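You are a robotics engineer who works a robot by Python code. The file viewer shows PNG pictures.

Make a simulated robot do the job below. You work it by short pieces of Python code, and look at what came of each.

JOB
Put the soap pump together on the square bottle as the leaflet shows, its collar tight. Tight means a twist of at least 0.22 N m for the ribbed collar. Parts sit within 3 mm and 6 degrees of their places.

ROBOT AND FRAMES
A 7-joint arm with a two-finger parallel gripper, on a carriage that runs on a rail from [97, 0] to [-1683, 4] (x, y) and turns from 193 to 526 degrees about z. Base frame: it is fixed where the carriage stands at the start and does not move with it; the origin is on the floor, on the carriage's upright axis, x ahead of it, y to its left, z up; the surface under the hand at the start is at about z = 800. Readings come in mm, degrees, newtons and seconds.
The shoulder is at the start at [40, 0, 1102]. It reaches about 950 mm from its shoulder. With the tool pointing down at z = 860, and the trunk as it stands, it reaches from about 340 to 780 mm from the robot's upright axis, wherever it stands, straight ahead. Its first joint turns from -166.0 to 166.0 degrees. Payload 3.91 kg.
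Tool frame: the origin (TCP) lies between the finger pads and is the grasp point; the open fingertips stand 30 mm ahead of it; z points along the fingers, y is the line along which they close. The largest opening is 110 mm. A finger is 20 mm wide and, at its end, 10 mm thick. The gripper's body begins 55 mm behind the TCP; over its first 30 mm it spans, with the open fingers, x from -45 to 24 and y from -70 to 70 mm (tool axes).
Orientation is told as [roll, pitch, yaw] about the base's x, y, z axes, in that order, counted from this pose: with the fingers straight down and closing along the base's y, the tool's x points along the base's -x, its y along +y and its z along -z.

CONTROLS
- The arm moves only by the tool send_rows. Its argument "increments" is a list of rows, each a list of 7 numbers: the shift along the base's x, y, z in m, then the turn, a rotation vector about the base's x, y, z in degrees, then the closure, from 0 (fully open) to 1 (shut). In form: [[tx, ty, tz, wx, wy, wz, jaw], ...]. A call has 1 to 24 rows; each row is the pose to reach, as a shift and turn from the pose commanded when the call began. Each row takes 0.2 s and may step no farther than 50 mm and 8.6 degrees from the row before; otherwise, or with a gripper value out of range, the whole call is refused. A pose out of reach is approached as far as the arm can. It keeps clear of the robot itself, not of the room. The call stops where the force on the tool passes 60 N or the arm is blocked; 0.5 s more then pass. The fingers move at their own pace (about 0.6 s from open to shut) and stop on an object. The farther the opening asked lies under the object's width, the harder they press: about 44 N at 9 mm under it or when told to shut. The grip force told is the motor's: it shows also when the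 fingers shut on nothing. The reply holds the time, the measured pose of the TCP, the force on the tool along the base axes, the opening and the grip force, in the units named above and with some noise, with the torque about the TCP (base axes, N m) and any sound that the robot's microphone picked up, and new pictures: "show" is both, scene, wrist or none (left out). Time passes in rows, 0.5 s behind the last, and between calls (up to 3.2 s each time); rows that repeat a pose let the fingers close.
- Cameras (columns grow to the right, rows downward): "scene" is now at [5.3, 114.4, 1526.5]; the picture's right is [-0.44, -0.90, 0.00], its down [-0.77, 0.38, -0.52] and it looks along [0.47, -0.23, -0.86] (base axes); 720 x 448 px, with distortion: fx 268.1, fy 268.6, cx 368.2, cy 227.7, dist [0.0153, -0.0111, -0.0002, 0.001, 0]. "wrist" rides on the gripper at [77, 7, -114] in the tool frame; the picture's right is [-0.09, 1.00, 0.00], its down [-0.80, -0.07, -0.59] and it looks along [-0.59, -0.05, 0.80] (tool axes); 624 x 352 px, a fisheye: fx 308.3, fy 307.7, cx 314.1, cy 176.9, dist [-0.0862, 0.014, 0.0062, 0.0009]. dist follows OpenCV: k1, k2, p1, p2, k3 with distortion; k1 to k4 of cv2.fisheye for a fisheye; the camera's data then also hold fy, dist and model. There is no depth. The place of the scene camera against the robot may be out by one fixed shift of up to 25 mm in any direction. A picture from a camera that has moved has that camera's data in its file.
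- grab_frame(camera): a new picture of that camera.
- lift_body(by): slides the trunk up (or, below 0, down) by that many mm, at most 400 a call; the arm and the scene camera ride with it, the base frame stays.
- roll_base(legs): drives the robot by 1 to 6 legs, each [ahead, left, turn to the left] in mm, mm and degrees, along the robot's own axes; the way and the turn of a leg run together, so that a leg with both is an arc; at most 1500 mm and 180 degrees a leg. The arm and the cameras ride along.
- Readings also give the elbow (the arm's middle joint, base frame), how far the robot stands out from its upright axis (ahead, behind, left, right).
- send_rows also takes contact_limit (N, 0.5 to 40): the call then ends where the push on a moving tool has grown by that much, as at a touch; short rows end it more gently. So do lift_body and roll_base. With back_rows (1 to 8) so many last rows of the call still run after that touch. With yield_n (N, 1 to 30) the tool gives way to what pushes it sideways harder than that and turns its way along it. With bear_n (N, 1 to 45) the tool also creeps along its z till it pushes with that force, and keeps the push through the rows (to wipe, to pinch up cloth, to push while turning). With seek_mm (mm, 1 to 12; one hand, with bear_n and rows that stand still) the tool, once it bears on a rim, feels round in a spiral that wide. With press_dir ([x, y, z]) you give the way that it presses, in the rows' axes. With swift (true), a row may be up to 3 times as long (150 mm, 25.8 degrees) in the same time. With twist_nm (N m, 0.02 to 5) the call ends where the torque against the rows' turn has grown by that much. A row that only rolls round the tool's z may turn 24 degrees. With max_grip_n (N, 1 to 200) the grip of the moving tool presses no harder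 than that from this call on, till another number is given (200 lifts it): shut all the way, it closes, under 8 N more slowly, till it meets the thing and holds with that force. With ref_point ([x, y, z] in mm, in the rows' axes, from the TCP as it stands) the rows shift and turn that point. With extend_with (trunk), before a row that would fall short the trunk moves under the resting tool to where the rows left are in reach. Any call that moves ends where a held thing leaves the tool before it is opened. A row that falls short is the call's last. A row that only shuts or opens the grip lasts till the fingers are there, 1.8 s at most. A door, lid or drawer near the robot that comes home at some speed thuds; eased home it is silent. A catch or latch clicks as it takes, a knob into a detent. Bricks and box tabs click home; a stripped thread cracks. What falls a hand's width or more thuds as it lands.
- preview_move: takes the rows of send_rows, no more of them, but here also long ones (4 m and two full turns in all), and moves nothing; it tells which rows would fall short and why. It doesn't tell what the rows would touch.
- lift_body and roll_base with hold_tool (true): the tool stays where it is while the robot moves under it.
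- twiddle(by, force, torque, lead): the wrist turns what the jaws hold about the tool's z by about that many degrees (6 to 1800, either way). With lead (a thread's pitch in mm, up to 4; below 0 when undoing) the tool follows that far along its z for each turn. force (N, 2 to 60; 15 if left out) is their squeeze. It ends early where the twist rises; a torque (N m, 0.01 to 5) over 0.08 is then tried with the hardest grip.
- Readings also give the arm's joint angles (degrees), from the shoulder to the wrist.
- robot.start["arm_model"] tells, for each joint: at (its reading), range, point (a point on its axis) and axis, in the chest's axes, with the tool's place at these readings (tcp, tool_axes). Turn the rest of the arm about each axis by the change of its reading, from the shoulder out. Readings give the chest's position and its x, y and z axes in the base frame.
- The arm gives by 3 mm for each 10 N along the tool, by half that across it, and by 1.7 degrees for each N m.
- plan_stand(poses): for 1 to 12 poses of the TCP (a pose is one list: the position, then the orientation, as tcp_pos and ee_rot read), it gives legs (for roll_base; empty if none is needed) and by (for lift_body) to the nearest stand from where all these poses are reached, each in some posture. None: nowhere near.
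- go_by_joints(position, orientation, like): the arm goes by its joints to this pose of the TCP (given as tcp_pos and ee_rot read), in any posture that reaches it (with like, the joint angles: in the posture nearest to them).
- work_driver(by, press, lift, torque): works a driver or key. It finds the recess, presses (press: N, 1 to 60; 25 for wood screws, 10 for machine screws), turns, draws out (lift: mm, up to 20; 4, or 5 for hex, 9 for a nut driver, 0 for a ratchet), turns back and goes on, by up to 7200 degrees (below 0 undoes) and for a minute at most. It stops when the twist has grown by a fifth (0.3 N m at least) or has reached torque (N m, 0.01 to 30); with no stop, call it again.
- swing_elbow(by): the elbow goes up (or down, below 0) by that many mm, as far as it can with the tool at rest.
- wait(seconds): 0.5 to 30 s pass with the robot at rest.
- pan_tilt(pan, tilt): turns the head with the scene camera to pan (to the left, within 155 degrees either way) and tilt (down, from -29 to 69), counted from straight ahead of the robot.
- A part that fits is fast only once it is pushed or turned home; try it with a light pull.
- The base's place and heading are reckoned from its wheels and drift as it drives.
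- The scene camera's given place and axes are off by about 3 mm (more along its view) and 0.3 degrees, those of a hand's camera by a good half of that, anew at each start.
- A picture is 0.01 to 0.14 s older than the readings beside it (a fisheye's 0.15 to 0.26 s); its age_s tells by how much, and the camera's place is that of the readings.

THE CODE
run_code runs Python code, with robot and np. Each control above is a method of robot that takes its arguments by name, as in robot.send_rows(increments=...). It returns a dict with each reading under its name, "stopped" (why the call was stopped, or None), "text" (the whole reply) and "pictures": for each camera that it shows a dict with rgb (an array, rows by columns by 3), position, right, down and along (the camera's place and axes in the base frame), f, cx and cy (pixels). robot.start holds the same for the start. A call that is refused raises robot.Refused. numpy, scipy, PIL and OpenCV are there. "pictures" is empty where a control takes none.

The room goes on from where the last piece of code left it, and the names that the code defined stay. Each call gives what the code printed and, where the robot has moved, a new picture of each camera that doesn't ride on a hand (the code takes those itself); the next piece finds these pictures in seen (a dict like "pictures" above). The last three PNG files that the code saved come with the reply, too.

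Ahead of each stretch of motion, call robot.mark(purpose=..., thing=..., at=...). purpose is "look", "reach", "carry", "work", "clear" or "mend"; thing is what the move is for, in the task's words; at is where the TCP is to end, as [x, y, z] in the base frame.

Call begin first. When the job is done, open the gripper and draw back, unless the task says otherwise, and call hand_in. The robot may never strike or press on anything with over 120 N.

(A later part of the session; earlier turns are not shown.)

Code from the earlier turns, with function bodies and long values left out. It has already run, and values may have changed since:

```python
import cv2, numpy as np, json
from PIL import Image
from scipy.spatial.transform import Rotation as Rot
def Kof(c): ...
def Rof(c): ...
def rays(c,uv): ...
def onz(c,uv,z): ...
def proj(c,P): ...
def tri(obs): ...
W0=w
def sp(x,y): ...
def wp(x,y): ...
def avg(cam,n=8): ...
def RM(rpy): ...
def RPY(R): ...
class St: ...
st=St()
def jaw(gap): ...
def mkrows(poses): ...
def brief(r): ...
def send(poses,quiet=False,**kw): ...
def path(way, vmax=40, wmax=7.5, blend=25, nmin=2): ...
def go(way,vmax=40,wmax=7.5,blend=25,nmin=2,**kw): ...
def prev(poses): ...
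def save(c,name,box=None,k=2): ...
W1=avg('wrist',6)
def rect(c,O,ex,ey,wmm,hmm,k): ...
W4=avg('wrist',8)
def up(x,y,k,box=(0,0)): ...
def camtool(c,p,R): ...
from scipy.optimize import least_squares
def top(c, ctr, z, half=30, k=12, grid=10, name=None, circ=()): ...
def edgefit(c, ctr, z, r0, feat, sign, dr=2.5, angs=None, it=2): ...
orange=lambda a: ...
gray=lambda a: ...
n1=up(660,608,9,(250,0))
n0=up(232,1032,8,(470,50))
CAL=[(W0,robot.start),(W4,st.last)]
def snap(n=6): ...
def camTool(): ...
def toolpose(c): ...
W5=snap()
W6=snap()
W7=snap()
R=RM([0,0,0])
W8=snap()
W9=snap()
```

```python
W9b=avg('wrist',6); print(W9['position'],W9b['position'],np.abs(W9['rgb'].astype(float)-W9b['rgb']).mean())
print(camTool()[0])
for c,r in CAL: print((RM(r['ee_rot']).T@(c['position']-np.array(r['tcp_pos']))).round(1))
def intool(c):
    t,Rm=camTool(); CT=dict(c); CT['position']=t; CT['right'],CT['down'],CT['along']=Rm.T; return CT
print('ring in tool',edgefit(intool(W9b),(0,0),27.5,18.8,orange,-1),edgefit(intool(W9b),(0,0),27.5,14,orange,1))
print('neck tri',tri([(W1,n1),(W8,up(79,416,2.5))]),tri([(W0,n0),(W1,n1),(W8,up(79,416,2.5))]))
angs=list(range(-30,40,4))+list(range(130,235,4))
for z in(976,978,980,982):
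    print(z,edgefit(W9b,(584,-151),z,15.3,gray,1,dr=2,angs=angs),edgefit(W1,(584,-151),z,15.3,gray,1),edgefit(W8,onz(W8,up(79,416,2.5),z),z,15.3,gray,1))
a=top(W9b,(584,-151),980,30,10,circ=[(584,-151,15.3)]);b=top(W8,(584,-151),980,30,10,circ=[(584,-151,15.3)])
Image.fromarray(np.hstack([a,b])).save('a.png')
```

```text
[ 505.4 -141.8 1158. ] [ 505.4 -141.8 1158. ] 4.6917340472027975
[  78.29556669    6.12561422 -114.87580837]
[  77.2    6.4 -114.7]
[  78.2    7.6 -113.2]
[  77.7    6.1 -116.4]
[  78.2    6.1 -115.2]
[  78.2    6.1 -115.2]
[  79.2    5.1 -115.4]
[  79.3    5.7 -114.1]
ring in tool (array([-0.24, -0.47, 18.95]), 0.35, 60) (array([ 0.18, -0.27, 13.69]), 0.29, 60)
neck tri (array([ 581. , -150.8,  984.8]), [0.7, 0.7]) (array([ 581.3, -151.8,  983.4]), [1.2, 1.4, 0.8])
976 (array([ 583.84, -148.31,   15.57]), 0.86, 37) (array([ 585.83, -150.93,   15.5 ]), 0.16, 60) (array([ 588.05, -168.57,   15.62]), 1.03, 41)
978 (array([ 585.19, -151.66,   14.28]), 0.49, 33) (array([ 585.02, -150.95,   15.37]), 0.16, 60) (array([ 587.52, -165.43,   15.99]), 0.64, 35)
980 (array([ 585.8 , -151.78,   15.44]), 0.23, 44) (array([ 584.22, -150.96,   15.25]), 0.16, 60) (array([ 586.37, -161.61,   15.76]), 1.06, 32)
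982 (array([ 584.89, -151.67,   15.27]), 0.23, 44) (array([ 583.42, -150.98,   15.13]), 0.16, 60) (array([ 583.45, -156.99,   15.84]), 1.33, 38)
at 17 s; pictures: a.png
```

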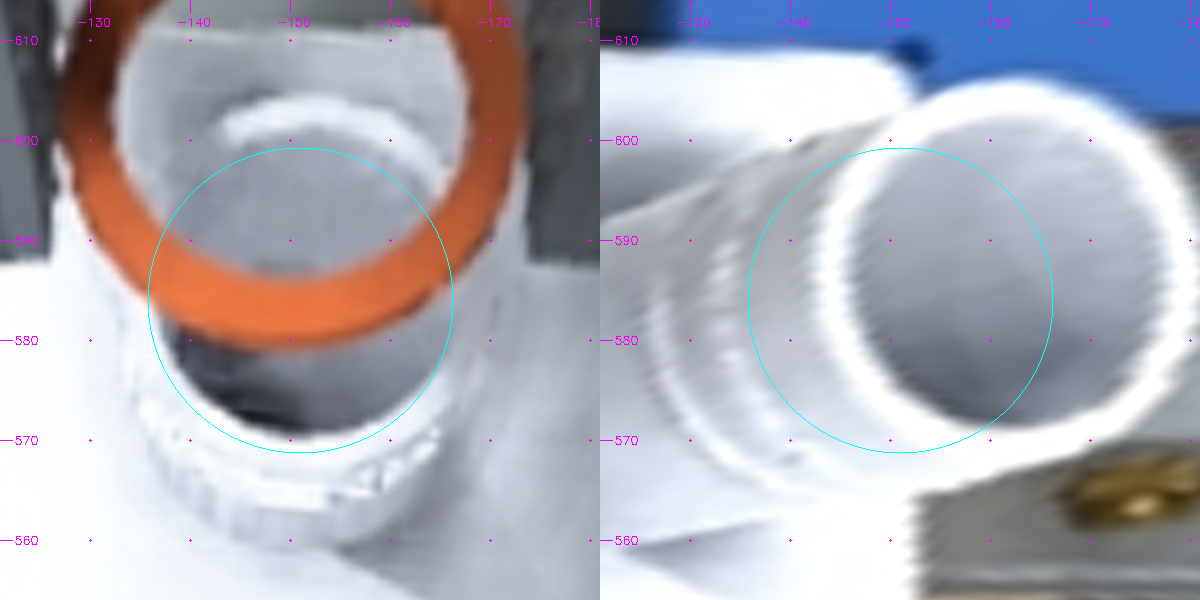

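```python
W0['read']=robot.start; W1['read']={'tcp_pos':[573.7,-159.3,1124.0],'ee_rot':[0.1,-5.9,0.3]}; W4['read']=CAL[1][1]
V={'W0':W0,'W1':W1,'W4':W4,'W5':W5,'W6':W6,'W8':W8,'W9':W9}
def cen(c,uv,z,r,feat,sign,dr=2.,angs=None):
    q,sd,n=edgefit(c,onz(c,uv,z),z,r,feat,sign,dr=dr,angs=angs,it=3); return proj(c,[q[0],q[1],z]),q,sd
OB=[]
def add(f,v,uv,*a,**k):
    if a:
        u,q,sd=cen(V[v],uv,*a,**k); print(f,v,q,sd,(u-np.array(uv)).round(1)); uv=u
    OB.append((f,v,np.array(uv,float)))
b0=(470,50);b1=(380,0);b5=(180,0)
for v,uv in (('W0',up(400,886,8,b0)),('W1',up(351,540,8,b1)),('W4',up(344,235,2.5)),('W8',up(552,320,2.5)),('W9',up(1168,470,4.5,b5))): add('post',v,uv,876,4.6,gray,1)
for v,uv in (('W0',up(793,1064,8,b0)),('W1',up(1238,986,8,b1)),('W4',up(1102,390,2.5)),('W8',up(1194,454,2.5))): add('collar',v,uv,836,6,gray,1)
for v,uv in (('W0',up(596,935,8,b0)),('W1',wp(982,189)),('W4',up(848,286,2.5)),('W5',up(627,532,4.5,b5)),('W6',up(608,608,4.5,b5))): add('ring',v,uv,802.5,18.9,orange,-1)
add('neck','W0',n0); add('neck','W1',n1,985,15,gray,1); add('neck','W8',up(79,416,2.5),985,15,gray,1); add('neck','W9',proj(W9,[585.8,-151.8,980]),985,15,gray,1,angs=angs)
for v,uv in (('W0',up(708,842,8,b0)),('W1',up(1046,638,8,b1)),('W4',up(930,203,2.5)),('W5',up(875,271,4.5,b5)),('W6',up(905,304,4.5,b5)),('W8',up(1069,296,2.5))): add('bcorner',v,uv)
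for v,uv in (('W1',up(92,596,8,b1)),('W4',up(394,268,2.5)),('W9',up(992,503,4.5,b5))): add('bcorner2',v,uv)
for v,uv in (('W0',up(632,845,8,b0)),('W1',up(858,565,8,b1)),('W4',up(691,177,2.5)),('W5',up(38,186,4.5,b5))): add('peg',v,uv)
feats=sorted({o[0] for o in OB})
def BA(mode,intr=False):
    t,Rm=camTool()
    def cams(x):
        out={}
        for v,c in V.items():
            d=dict(c)
            if mode=='cam': Rc=Rof(c);pc=c['position']
            else:
                R=RM(c['read']['ee_rot']);Rc=R@Rm;pc=np.array(c['read']['tcp_pos'])+R@t
            d['position']=pc+Rc@x[:3]; d['right'],d['down'],d['along']=(Rc@Rot.from_rotvec(np.radians(x[3:6])).as_matrix()).T
            if intr: d['f']=c['f']*(1+x[6]/100);d['fy']=c['fy']*(1+x[6]/100)
            out[v]=d
        return out
    P0=np.array([tri([(V[v],uv) for f,v,uv in OB if f==g])[0] for g in feats])
    def res(x):
        C=cams(x);P=x[7:].reshape(-1,3)
        return np.r_[np.concatenate([proj(C[v],P[feats.index(f)])-uv for f,v,uv in OB]),x[:3]/4,x[3:6]/.4,x[6]/2]
    s=least_squares(res,np.r_[np.zeros(7),P0.ravel()])
    print(mode,'rms',np.sqrt(np.mean(s.fun[:-7]**2)).round(2),s.x[:7].round(2))
    for v in V: print('  ',v,np.mean([s.fun[2*i:2*i+2] for i,o in enumerate(OB) if o[1]==v],0).round(2),end='')
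    print();print(dict(zip(feats,s.x[7:].reshape(-1,3).round(1).tolist())))
    return s
for m in('cam','tcp'):
    for i in (False,True): BA(m,i)
```

```text
post W0 [628.91 -22.25   4.71] 0.36 [-0.2  0.2]
post W1 [628.31 -19.33   4.82] 0.23 [0.1 0. ]
post W4 [629.   -20.45   5.04] 0.15 [-0.4  0.2]
post W8 [630.43 -22.76   5.1 ] 0.13 [0.3 0.6]
post W9 [629.48 -20.61   4.93] 0.16 [0.1 0.3]
collar W0 [741.85 246.45   5.39] 0.46 [0.3 0.3]
collar W1 [743.19 252.05   6.23] 0.21 [-0.3  0.3]
collar W4 [743.16 252.65   6.48] 0.21 [0.3 0.8]
collar W8 [744.83 252.2    6.36] 0.32 [0.1 0.2]
ring W0 [704.87 143.98  19.44] 0.51 [-0.3 -0.2]
ring W1 [705.68 149.5   19.33] 0.23 [0.3 0.7]
ring W4 [706.   148.04  18.57] 0.22 [-0.1  0.6]
ring W5 [709.44 148.63  18.93] 0.16 [-0.5  0.9]
ring W6 [708.11 148.24  18.97] 0.19 [-0.1  1.5]
neck W1 [ 582.21 -151.     14.95] 0.15 [-0.2  0.6]
neck W8 [ 581.01 -148.93   16.17] 0.93 [1.  0.7]
neck W9 [ 583.55 -151.51   15.  ] 0.21 [0. 0.]
cam rms 0.64 [-0.3  -1.04 -0.1  -0.68  0.06 -0.26  0.  ]
   W0 [0.16 0.23]   W1 [-0.35  0.08]   W4 [-0.01  0.52]   W5 [-0.38 -1.28]   W6 [0.19 1.16]   W8 [ 0.61 -0.34]   W9 [-0.04 -0.22]
{'bcorner': [671.2, 182.1, 808.3], 'bcorner2': [671.1, -47.3, 810.2], 'collar': [746.6, 253.2, 835.5], 'neck': [584.3, -151.8, 984.4], 'peg': [641.6, 97.1, 850.1], 'post': [631.2, -21.5, 877.7], 'ring': [709.7, 148.0, 802.3]}
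cam rms 0.64 [-0.3  -1.04 -0.42 -0.64  0.14 -0.26  0.28]
   W0 [0.26 0.26]   W1 [-0.37  0.04]   W4 [-0.08  0.51]   W5 [-0.34 -1.24]   W6 [0.25 1.16]   W8 [ 0.56 -0.39]   W9 [-0.02 -0.16]
{'bcorner': [671.4, 182.4, 807.7], 'bcorner2': [671.5, -46.8, 809.6], 'collar': [747.5, 254.1, 834.0], 'neck': [584.6, -151.6, 983.7], 'peg': [641.7, 97.3, 849.9], 'post': [631.4, -21.2, 877.2], 'ring': [710.0, 148.3, 801.7]}
tcp rms 0.61 [-0.12 -0.69  1.81 -0.44  0.28 -0.1   0.  ]
   W0 [-0.23  0.23]   W1 [-0.    0.24]   W4 [0.65 0.44]   W5 [-0.62 -0.61]   W6 [0.01 0.57]   W8 [-0.08 -0.24]   W9 [-0.05 -0.88]
{'bcorner': [670.4, 182.2, 810.7], 'bcorner2': [670.7, -46.0, 810.8], 'collar': [745.1, 252.4, 837.7], 'neck': [586.4, -150.7, 981.5], 'peg': [641.9, 98.1, 848.5], 'post': [631.6, -19.9, 877.5], 'ring': [708.8, 149.0, 802.8]}
tcp rms 0.55 [-0.12 -0.63  0.84 -0.32  0.51 -0.08  0.84]
   W0 [0.08 0.32]   W1 [-0.07  0.1 ]   W4 [0.43 0.42]   W5 [-0.49 -0.52]   W6 [0.18 0.59]   W8 [-0.22 -0.37]   W9 [ 0.01 -0.72]
{'bcorner': [670.9, 183.1, 809.0], 'bcorner2': [671.6, -44.5, 808.9], 'collar': [747.8, 255.1, 833.3], 'neck': [587.4, -149.9, 979.5], 'peg': [642.1, 98.7, 847.9], 'post': [632.3, -18.8, 876.0], 'ring': [709.6, 149.7, 801.0]}
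at 17 s; pictures: none, as the robot has not moved
```

```python
R=RM([0,0,0])
send([((584,-151.5,1038),R,st.j),((584,-152,1029),R,st.j),((584,-152,1024),R,st.j),((584,-152,1023),R,st.j)])
W10=snap(); p,Rt=toolpose(W10); print(p,RPY(Rt))
ringc=p+Rt@np.array([0,-.4,27.5]); print('ring',ringc)
print(edgefit(W10,(584,-151.5),984.5,15,gray,1,dr=1.5,angs=range(-50,51,3)))
a=top(W10,(584,-151),984.5,30,12,circ=[(ringc[0],ringc[1],15),(ringc[0],ringc[1],18)])
Image.fromarray(a).save('a.png'); save(W10,'b.png',(230,50,400,200),7)
```

```text
{'stopped': None, 'time_s': 17.7, 'tcp_pos': [585.1, -151.7, 1021.9], 'ee_rot': [-0.1, 0.1, -0.1], 'force': [0.1, -0.6, -0.1], 'ft_torque': [-0.02, 0.06, 0.01], 'finger_gap': 36.5, 'grip_force': 10.4, 'joint angles': [25.7, 34.7, 14.7, 89.6, -10.0, 57.0, -8.0]}
   ["joints allow a turn about the tool's z of: [230.0, -200.0]"]
[ 582.72158692 -151.19114385 1022.45835854] [-0.14460767  0.14234809 -0.13453182]
ring [ 582.65216556 -151.6603875   994.95954054]
(array([ 584.34, -151.95,   13.02]), 0.42, 17)
at 18 s; pictures: scene, a.png, b.png
```

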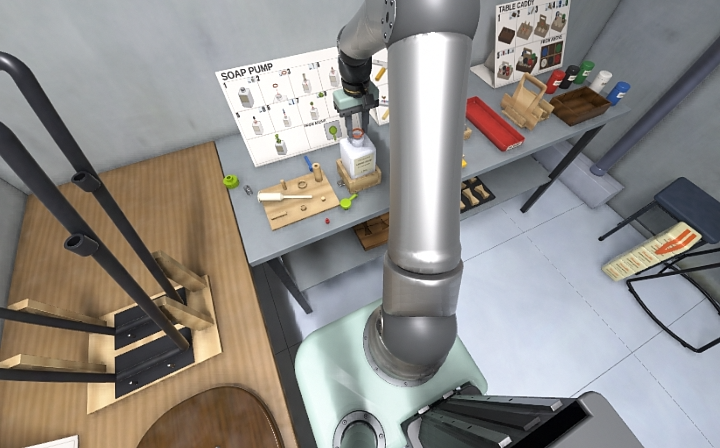

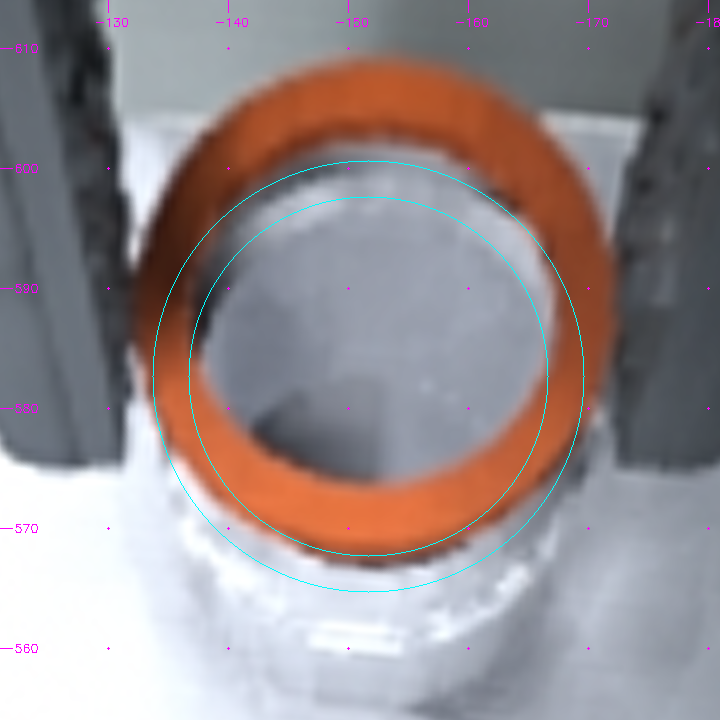

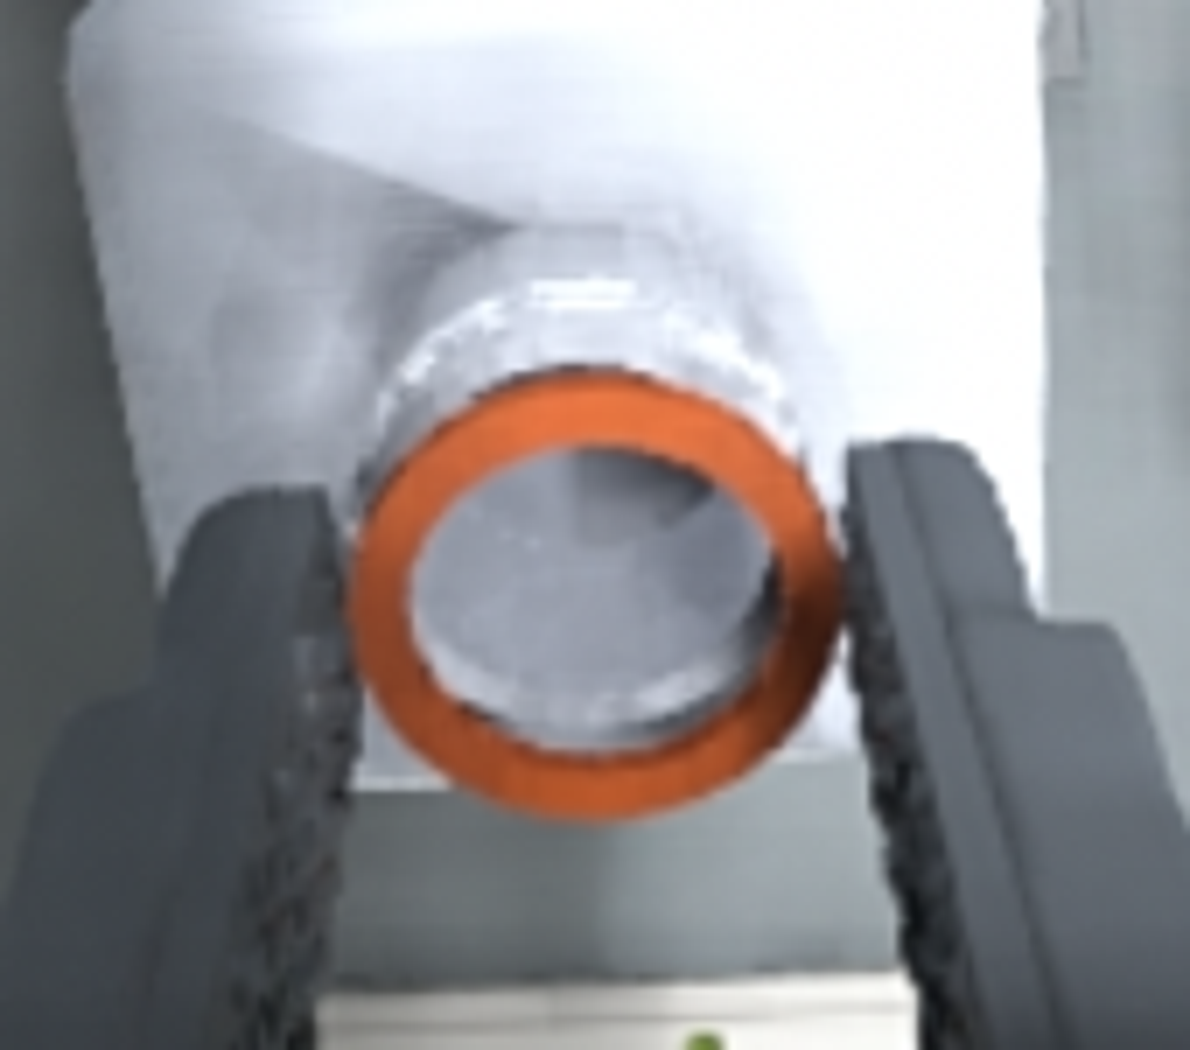

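```python
r=send([((584,-152,z),R,st.j) for z in np.arange(1021,1007,-1.)],contact_limit=2)
W11=snap(); p,Rt=toolpose(W11); print(p,RPY(Rt))
print('ring in tool',edgefit(intool(W11),(0,0),27.5,18.8,orange,-1))
save(W11,'b.png',(230,50,400,200),7)
```

```text
{'stopped': "stopped in row 14: the force on the tool changed by as much as was asked; the commanded pose now lies on the row's line, as far along as the tool got", 'time_s': 21.0, 'tcp_pos': [583.9, -151.9, 1010.1], 'ee_rot': [-0.1, 0.1, -0.1], 'force': [-0.5, 0.4, -0.8], 'ft_torque': [0.0, 0.03, -0.03], 'finger_gap': 36.5, 'grip_force': 11.2, 'joint angles': [25.6, 35.7, 14.4, 90.0, -10.2, 55.6, -7.9]}
   ["joints allow a turn about the tool's z of: [230.0, -200.0]", "stopped in row 14: the force on the tool changed by as much as was asked; the commanded pose now lies on the row's line, as far along as the tool got"]
[ 585.05360429 -152.58427375 1010.34115378] [-0.1025117   0.06116428 -0.1061041 ]
ring in tool (array([-0.18, -0.42, 18.95]), 0.24, 60)
at 21 s; pictures: scene, b.png
```

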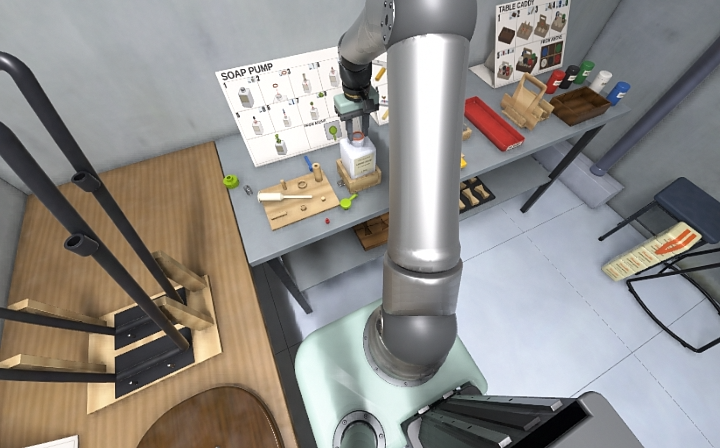

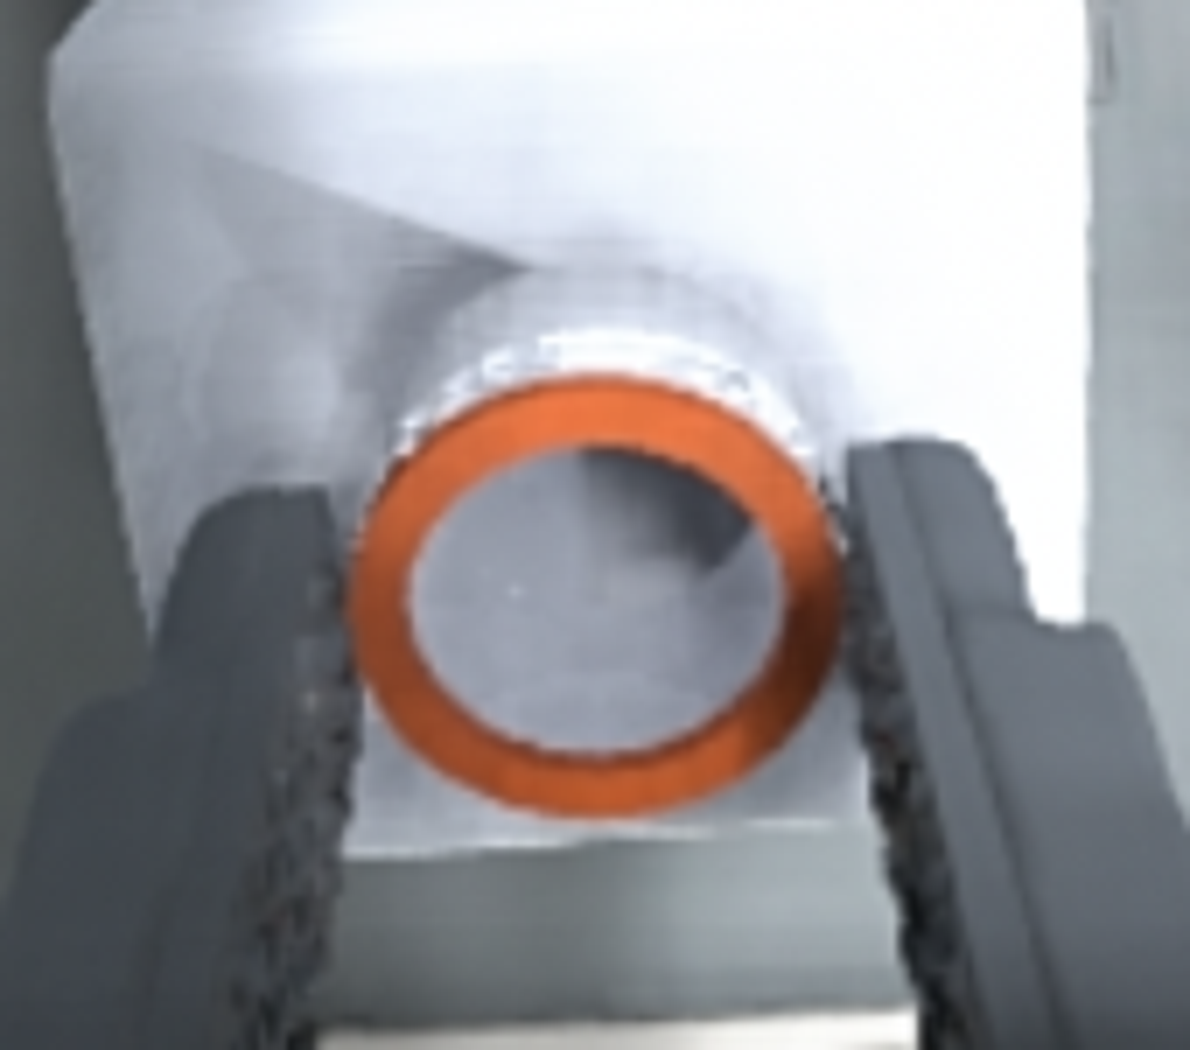

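```python
b7=(230,50)
vs={'W1':(W1,up(592,366,9,(250,0))),'W9':(W9,up(555,335,4.5,b5)),'W10':(W10,up(522,228,7,b7)),'W11':(W11,up(532,267,7,b7))}
for z in(950,955,960):
    print(z,{k:onz(c,u,z)[:2].round(1).tolist() for k,(c,u) in vs.items()})
ims=[top(c,(584,-151),955,60,4) for c in (W1,W9,W10,W11)]
Image.fromarray(np.vstack([np.hstack(ims[:2]),np.hstack(ims[2:])])).save('a.png')
for c in (W9,W10,W11): print('post',cen(c,proj(c,[630.5,-20.5,876]),876,4.9,gray,1)[1],'ringholder',cen(c,proj(c,[627,31,818]),818,10.5,gray,1,dr=4)[1],toolpose(c)[0].round(1),c['read']['tcp_pos'])
```

```text
950 {'W1': [566.4, -155.4], 'W9': [568.3, -155.3], 'W10': [566.5, -156.9], 'W11': [568.8, -157.0]}
955 {'W1': [564.9, -155.4], 'W9': [566.8, -155.0], 'W10': [564.9, -156.5], 'W11': [567.0, -156.7]}
960 {'W1': [563.5, -155.3], 'W9': [565.3, -154.7], 'W10': [563.2, -156.2], 'W11': [565.2, -156.4]}
post [629.48 -20.61   4.93] ringholder [624.89  28.73  10.44] [ 583.7 -148.1 1042.9] [584.5, -147.8, 1043.8]
post [627.64 -22.15   4.91] ringholder [627.44  36.79  10.96] [ 582.6 -151.1 1022.4] [585.1, -151.7, 1021.9]
post [630.32 -21.32   4.97] ringholder [625.86  28.51  11.49] [ 585.1 -152.6 1010.3] [583.9, -151.9, 1010.1]
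at 21 s; pictures: a.png
```

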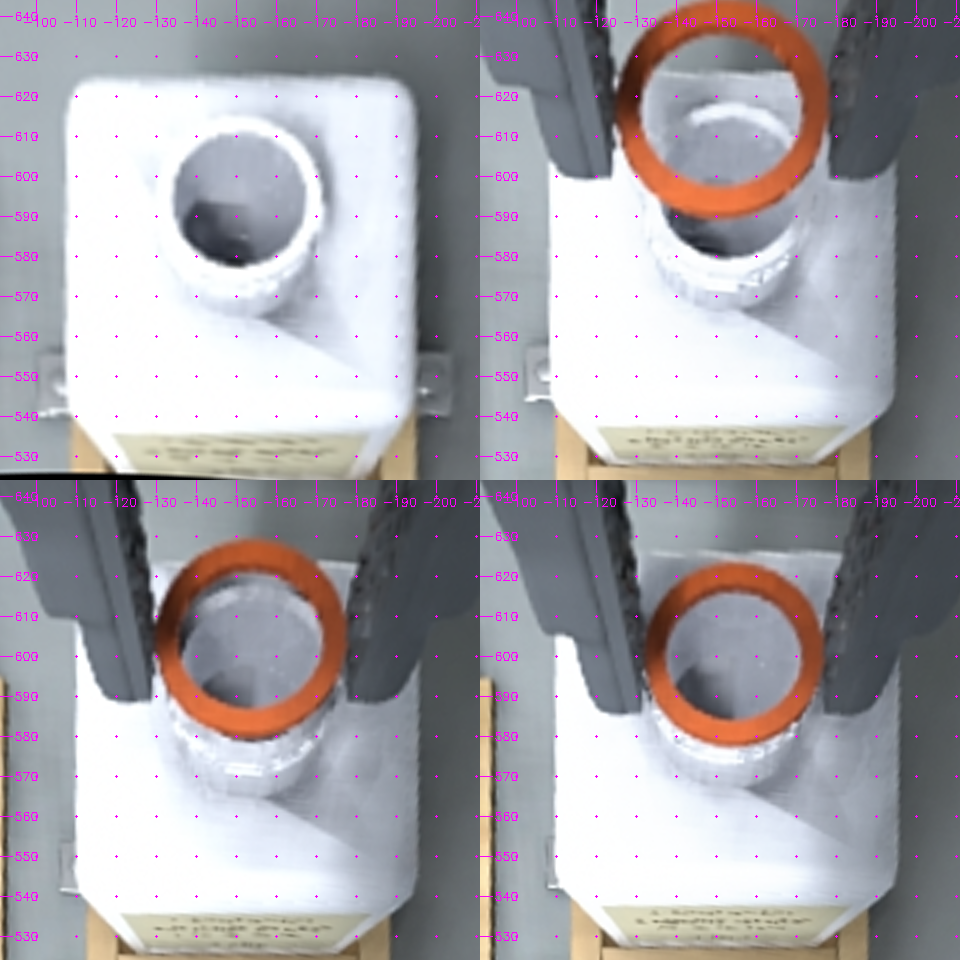

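```python
ims=[]
for c in (W8,W1,W4):
    d=np.array([.41,.912,0]);d/=np.linalg.norm(d);n=np.array([d[1],-d[0],0])
    O=np.array([598,107,822.])-d*110+n*30
    im=rect(c,O,d,-n,220,60,6.5).copy()
    for s in range(0,221,10):
        for t in range(0,61,10): cv2.circle(im,(int(s*6.5),int(t*6.5)),1,(255,0,255),-1)
        cv2.putText(im,'%d'%(s-110),(int(s*6.5)-10,12),0,.4,(255,0,255),1)
    ims.append(im)
Image.fromarray(np.vstack(ims)).save('a.png')
print(tri([(W0,up(480,540,8,b0)),(W1,up(511,108,8,b1)),(W8,up(686,81,2.5)),(W9,up(1258,167,4.5,b5))]))
```

```text
(array([562.1,  27.5, 819.3]), [0.4, 2.0, 0.4, 1.2])
at 21 s; pictures: a.png
```

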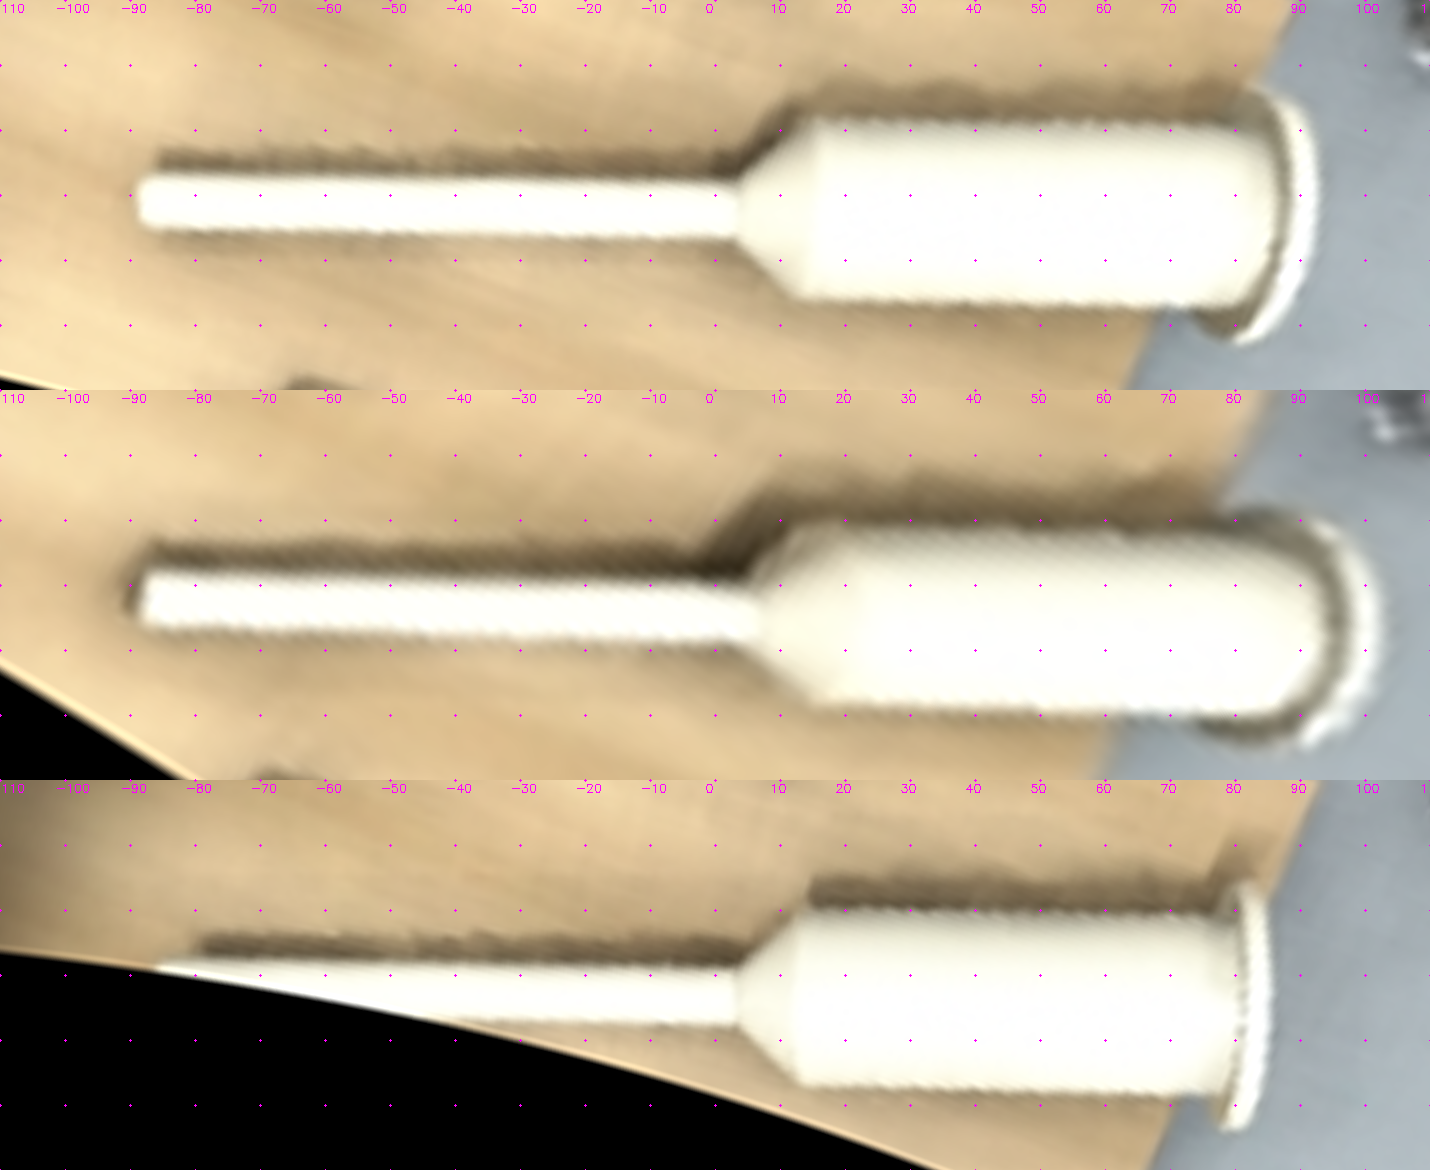

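```python
AM=robot.start['arm_model']
def FK(q,chest=np.array([0,0,1101.5])):
    R=np.eye(3);t=np.zeros(3);pts=[]
    for i in range(7):
        a=np.array(AM['axis'][i]);p=np.array(AM['point'][i]);pts.append(R@p+t+chest)
        Ri=Rot.from_rotvec(a/np.linalg.norm(a)*np.radians(q[i]-AM['at'][i])).as_matrix()
        t=R@(p-Ri@p)+t;R=R@Ri
    return R@np.array(AM['tcp'])+t+chest,R@np.array(AM['tool_axes']).T,np.array(pts)
def IK(p,R,q0):
    lo,hi=np.array(AM['range']).T;q0=np.clip(q0,lo+.1,hi-.1)
    def f(q):
        a,b,_=FK(q);return np.r_[a-p,Rot.from_matrix(b@R.T).as_rotvec(degrees=True)*5,(q-q0)*.02]
    s=least_squares(f,q0,bounds=(lo,hi));return s.x,np.linalg.norm(s.fun[:6])
def track(way,q=None,p0=None,R_0=None):
    from scipy.spatial.transform import Slerp
    q=np.array(st.last['joint angles']) if q is None else q;p0=st.p if p0 is None else p0;R_0=st.R if R_0 is None else R_0
    for p,R,*_ in way:
        sl=Slerp([0,1],Rot.from_matrix([R_0,R]));e=0
        for u in np.linspace(0,1,9)[1:]: q,e1=IK(p0+(np.array(p)-p0)*u,sl(u).as_matrix(),q);e=max(e,e1)
        print(np.round(p),RPY(R).round(),q.round(),round(e,1));p0=np.array(p,float);R_0=R
    return q
def Rzx(z,x):
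    z=np.array(z,float);z/=np.linalg.norm(z);x=np.array(x,float);x=x-z*(x@z);x/=np.linalg.norm(x);return np.c_[x,np.cross(z,x),z]
Z=np.array([0,0,1.])
def hd(a): return np.array([np.cos(np.radians(a)),np.sin(np.radians(a)),0])
S_=lambda a:np.sin(np.radians(a));C_=lambda a:np.cos(np.radians(a))
Rp=Rzx(-hd(65)*S_(27)-Z*C_(27),hd(65))
print(FK(st.last['joint angles'])[0],st.last['tcp_pos'])
for psi in (20,45,65,90):
    Rf=Rzx(hd(psi)*C_(32)-Z*S_(32),Z)
    print(psi);track([((584,-152,1060),RM([0,0,0])),((640,180,950),Rp),((625,165,850),Rp),((625,165,950),Rp),((585,-152,1170)-Rf[:,2]*22,Rf),((585,-152,1000)-Rf[:,2]*22,Rf)])
```

```text
[ 584.66871621 -151.55162946 1010.88727734] [583.9, -151.9, 1010.1]
20
[ 584 -152 1060] [0. 0. 0.] [26. 32. 15. 87. -9. 62. -9.] 0.0
[640 180 950] [   0.  -27. -115.] [-29.  62. -15.  55.  -6.  84. 136.] 0.0
[625 165 850] [   0.  -27. -115.] [-29.  67. -14.  61.  -6.  73. 138.] 0.0
[625 165 950] [   0.  -27. -115.] [-29.  58. -15.  62.  -6.  80. 136.] 0.0
[ 567. -158. 1182.] [   0.   58. -160.] [ 24.  11.  -8. 114.  80.  43.  71.] 0.0
[ 567. -158. 1012.] [   0.   58. -160.] [ 26.  29.  -6. 122. 108.  46.  34.] 0.0
45
[ 584 -152 1060] [0. 0. 0.] [26. 32. 15. 87. -9. 62. -9.] 0.0
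[640 180 950] [   0.  -27. -115.] [-29.  62. -15.  55.  -6.  84. 136.] 0.0
[625 165 850] [   0.  -27. -115.] [-29.  67. -14.  61.  -6.  73. 138.] 0.0
[625 165 950] [   0.  -27. -115.] [-29.  58. -15.  62.  -6.  80. 136.] 0.0
[ 572. -165. 1182.] [   0.   58. -135.] [ 34.  21.  -2. 100.  66.  67.  67.] 0.0
[ 572. -165. 1012.] [   0.   58. -135.] [ 35.  36.   0. 107.  76.  59.  43.] 0.0
65
[ 584 -152 1060] [0. 0. 0.] [26. 32. 15. 87. -9. 62. -9.] 0.0
[640 180 950] [   0.  -27. -115.] [-29.  62. -15.  55.  -6.  84. 136.] 0.0
[625 165 850] [   0.  -27. -115.] [-29.  67. -14.  61.  -6.  73. 138.] 0.0
[625 165 950] [   0.  -27. -115.] [-29.  58. -15.  62.  -6.  80. 136.] 0.0
[ 577. -169. 1182.] [   0.   58. -115.] [37. 31.  3. 85. 56. 84. 64.] 0.0
[ 577. -169. 1012.] [   0.   58. -115.] [38. 43.  4. 92. 58. 72. 47.] 0.0
90
[ 584 -152 1060] [0. 0. 0.] [26. 32. 15. 87. -9. 62. -9.] 0.0
[640 180 950] [   0.  -27. -115.] [-29.  62. -15.  55.  -6.  84. 136.] 0.0
[625 165 850] [   0.  -27. -115.] [-29.  67. -14.  61.  -6.  73. 138.] 0.0
[625 165 950] [   0.  -27. -115.] [-29.  58. -15.  62.  -6.  80. 136.] 0.0
[ 585. -171. 1182.] [  0.  58. -90.] [ 37.  44.  10.  63.  43. 104.  61.] 0.0
[ 585. -171. 1012.] [  0.  58. -90.] [37. 54.  8. 71. 41. 91. 47.] 0.0
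at 21 s; pictures: none, as the robot has not moved
```

```python
robot.mark(purpose='clear',thing='gasket',at=[584,-150,1055])
R=RM([0,0,0]);j=jaw(52)
send([(st.p,st.R,j),(st.p+[0,0,4],R,j),((584,-152,1030),R,j),((584,-151,1048),R,j),((584,-150,1055),R,j)])
W12=snap(); print(toolpose(W12)[0])
print(edgefit(W12,(585,-152),982.5,18.8,orange,-1),edgefit(W12,(585,-152),982.5,14,orange,1),'post',cen(W12,proj(W12,[630.5,-20.5,876]),876,4.9,gray,1)[1])
print(onz(W12,proj(W12,[567,-155,955]),955))
Image.fromarray(np.hstack([top(W12,(584,-151),955,60,5),top(W12,(584,-151),982.5,30,10)])).save('a.png')
```

```text
{'stopped': None, 'time_s': 22.7, 'tcp_pos': [584.4, -149.9, 1055.5], 'ee_rot': [0.5, 0.0, 0.4], 'force': [1.0, -0.2, -0.3], 'ft_torque': [0.0, -0.04, 0.0], 'finger_gap': 52.3, 'grip_force': 0.0, 'joint angles': [26.2, 32.5, 15.2, 87.6, -8.7, 61.1, -9.4]}
   ["joints allow a turn about the tool's z of: [230.0, -200.0]"]
[ 583.61807293 -150.26803498 1055.74970371]
(array([ 584.11, -149.07,   18.77]), 0.17, 60) (array([ 584.04, -149.1 ,   13.97]), 0.23, 60) post [629.16 -19.91   4.91]
[ 567. -155.  955.]
at 23 s; pictures: scene, a.png
```

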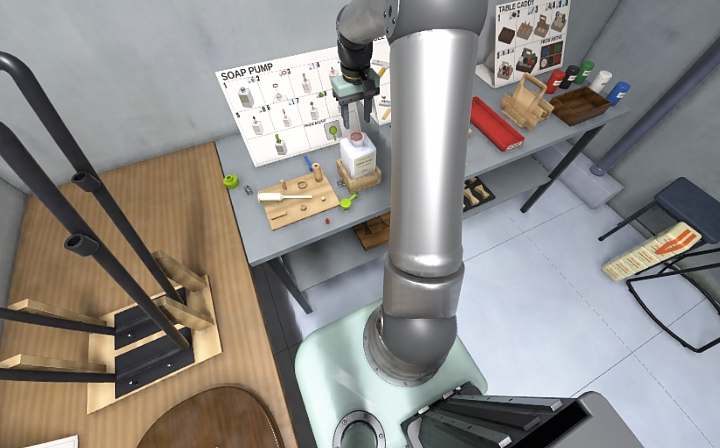

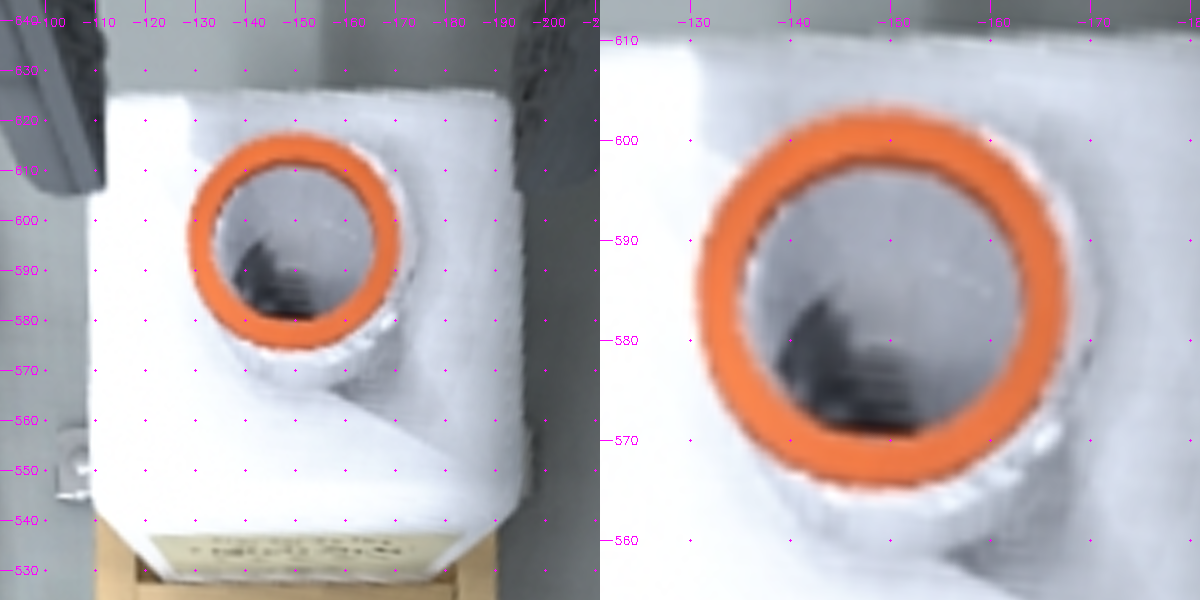

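```python
psi=67.2; G=np.array([617,161,830.]); Rp=Rzx(-hd(psi)*S_(27.5)-Z*C_(27.5),hd(psi))
pg=G-Rp[:,2]*22
robot.mark(purpose='reach',thing='pump body',at=pg.round().tolist())
def settle(ps):
    # split the last step so the hand is at rest for the picture
    return ps
from scipy.spatial.transform import Slerp
def path(way,vmax=40,wmax=7.5,blend=25,nmin=2):
    P=[st.p];Q=[st.R];J=[st.j]
    for p,R,j in way:
        P.append(np.array(p,float));Q.append(Q[-1] if R is None else R);J.append(J[-1] if j is None else j)
    L=[max(np.linalg.norm(P[i+1]-P[i])/vmax,np.degrees(Rot.from_matrix(Q[i+1]@Q[i].T).magnitude())/wmax,1e-3) for i in range(len(way))]
    s=np.r_[0,np.cumsum(L)];T=s[-1]
    sl=Slerp(s,Rot.from_matrix(np.array(Q)));P=np.array(P)
    n=max(nmin,int(np.ceil(T+2.3)))
    v=np.ones(n); v[0]=.4; v[-1]=.12; v[-2]=min(v[-2],.45)
    if n>4: v[1]=.85;v[-3]=.85
    u=np.cumsum(v)/v.sum()*T;u[-1]=T
    out=[]
    for x in u:
        h=min(blend/vmax,x,T-x); xs=np.clip(np.linspace(x-h,x+h,9),0,T)
        out.append((np.array([np.interp(xs,s,P[:,k]).mean() for k in range(3)]),sl(min(x,T)).as_matrix(),float(np.interp(x,s,J))))
    return out
Rmid=Slerp([0,1],Rot.from_matrix([st.R,Rp]))(.4).as_matrix()
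go([((605,-10,1045),Rmid,None),(pg-Rp[:,2]*55,Rp,None)],wmax=8)
W13=snap(); save(W13,'a.png',(130,0,530,230),3.5)
```

```text
{'stopped': None, 'time_s': 26.4, 'tcp_pos': [628.8, 195.0, 897.0], 'ee_rot': [-0.3, -27.8, -112.5], 'force': [0.2, 0.5, -0.1], 'ft_torque': [-0.03, -0.02, -0.01], 'finger_gap': 52.3, 'grip_force': 0.1, 'joint angles': [-30.5, 65.1, -13.7, 56.2, -6.8, 79.5, 137.4]}
   ["joints allow a turn about the tool's z of: [50.0, -330.0]"]
at 26 s; pictures: scene, a.png
```

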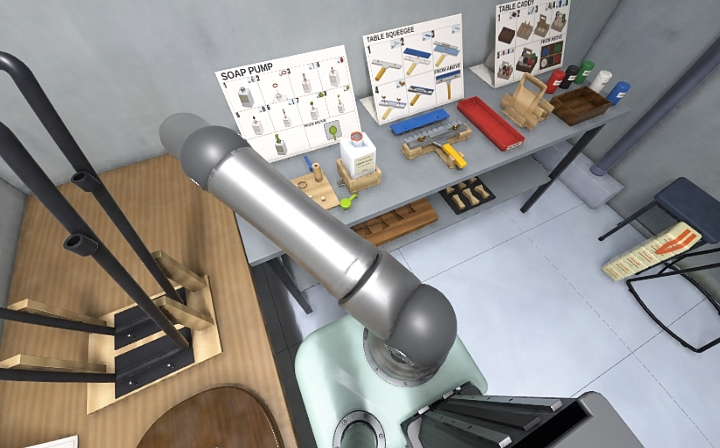

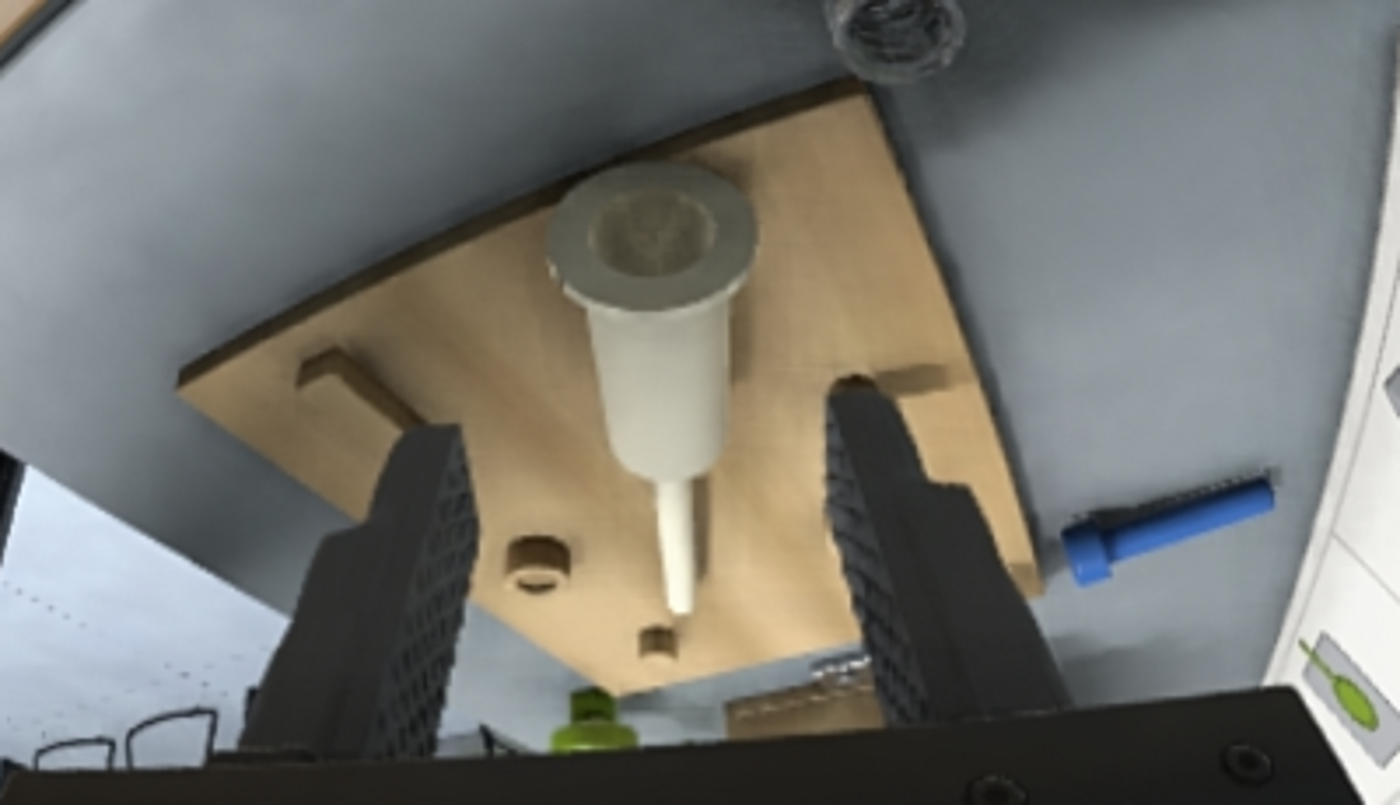

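```python
d=np.array([.41,.912,0]);d/=np.linalg.norm(d);n=np.array([d[1],-d[0],0])
def rp(c,x,y): return proj(c,np.array([598,107,822.])+d*(x/6.5-110)-n*(y/6.5-30))
b13=(130,0)
fc=tri([(W13,up(653,235,3.5,b13)),(W4,rp(W4,1243,1005-780)),(W8,rp(W8,1258,216)),(W1,rp(W1,1305,628-390))]);print(fc)
te=tri([(W13,up(680,609,3.5,b13)),(W1,up(511,108,8,b1)),(W8,up(686,81,2.5)),(W9,up(1258,167,4.5,b5))]);print(te)
ax=fc[0]-te[0];L=np.linalg.norm(ax);ax/=L;print(L,np.degrees(np.arcsin(ax[2])),np.degrees(np.arctan2(ax[1],ax[0])))
def circ3(C,a,r,n=72):
    u=np.cross(a,[0.3,.1,1] if abs(a[2])<.9 else [1,0,0]);u/=np.linalg.norm(u);v=np.cross(a,u);t=np.linspace(0,2*np.pi,n)
    return C+r*(np.outer(np.cos(t),u)+np.outer(np.sin(t),v))
def over(c,curves,box,k):
    a=cv2.resize(c['rgb'][box[1]:box[3],box[0]:box[2]],None,fx=k,fy=k,interpolation=cv2.INTER_CUBIC)
    for P in curves:
        uv=(proj(c,P).reshape(-1,2)-box[:2]+.5)*k-.5
        for q in uv: cv2.circle(a,tuple(int(round(x)) for x in q),1,(255,0,255),-1)
    return a
def bodym(F,a): return [circ3(F,a,18.75),circ3(F,a,11),circ3(F-a*3,a,18.75),circ3(F-a*67,a,13.5),circ3(F-a*77,a,4.25,20),circ3(F-a*168,a,4.25,20)]
Image.fromarray(over(W13,bodym(fc[0],ax),(260,30,380,190),7)).save('a.png')
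Image.fromarray(over(W8,bodym(fc[0],ax),(260,15,460,115),7)).save('b.png')
print('board',tri([(W13,up(868,92,3.5,b13)),(W4,up(930,203,2.5)),(W6,up(905,304,4.5,b5)),(W8,up(1069,296,2.5))]),onz(W13,up(860,78,3.5,b13),800))
print(toolpose(W13)[0],st.p)
```

```text
(array([627.3, 183.8, 827.2]), [2.0, 2.1, 1.4, 3.3])
(array([562.2,  28.7, 816.2]), [1.5, 2.0, 2.0, 1.2])
168.56755322421927 3.7415369953996653 67.2307843392229
board (array([671.3, 182.7, 804.5]), [1.5, 1.4, 0.6, 0.2]) [672.07969723 182.45257483 800.        ]
[629.15984464 192.04837881 898.26792623] [630.77797842 193.77651545 898.29983415]
at 26 s; pictures: a.png, b.png
```

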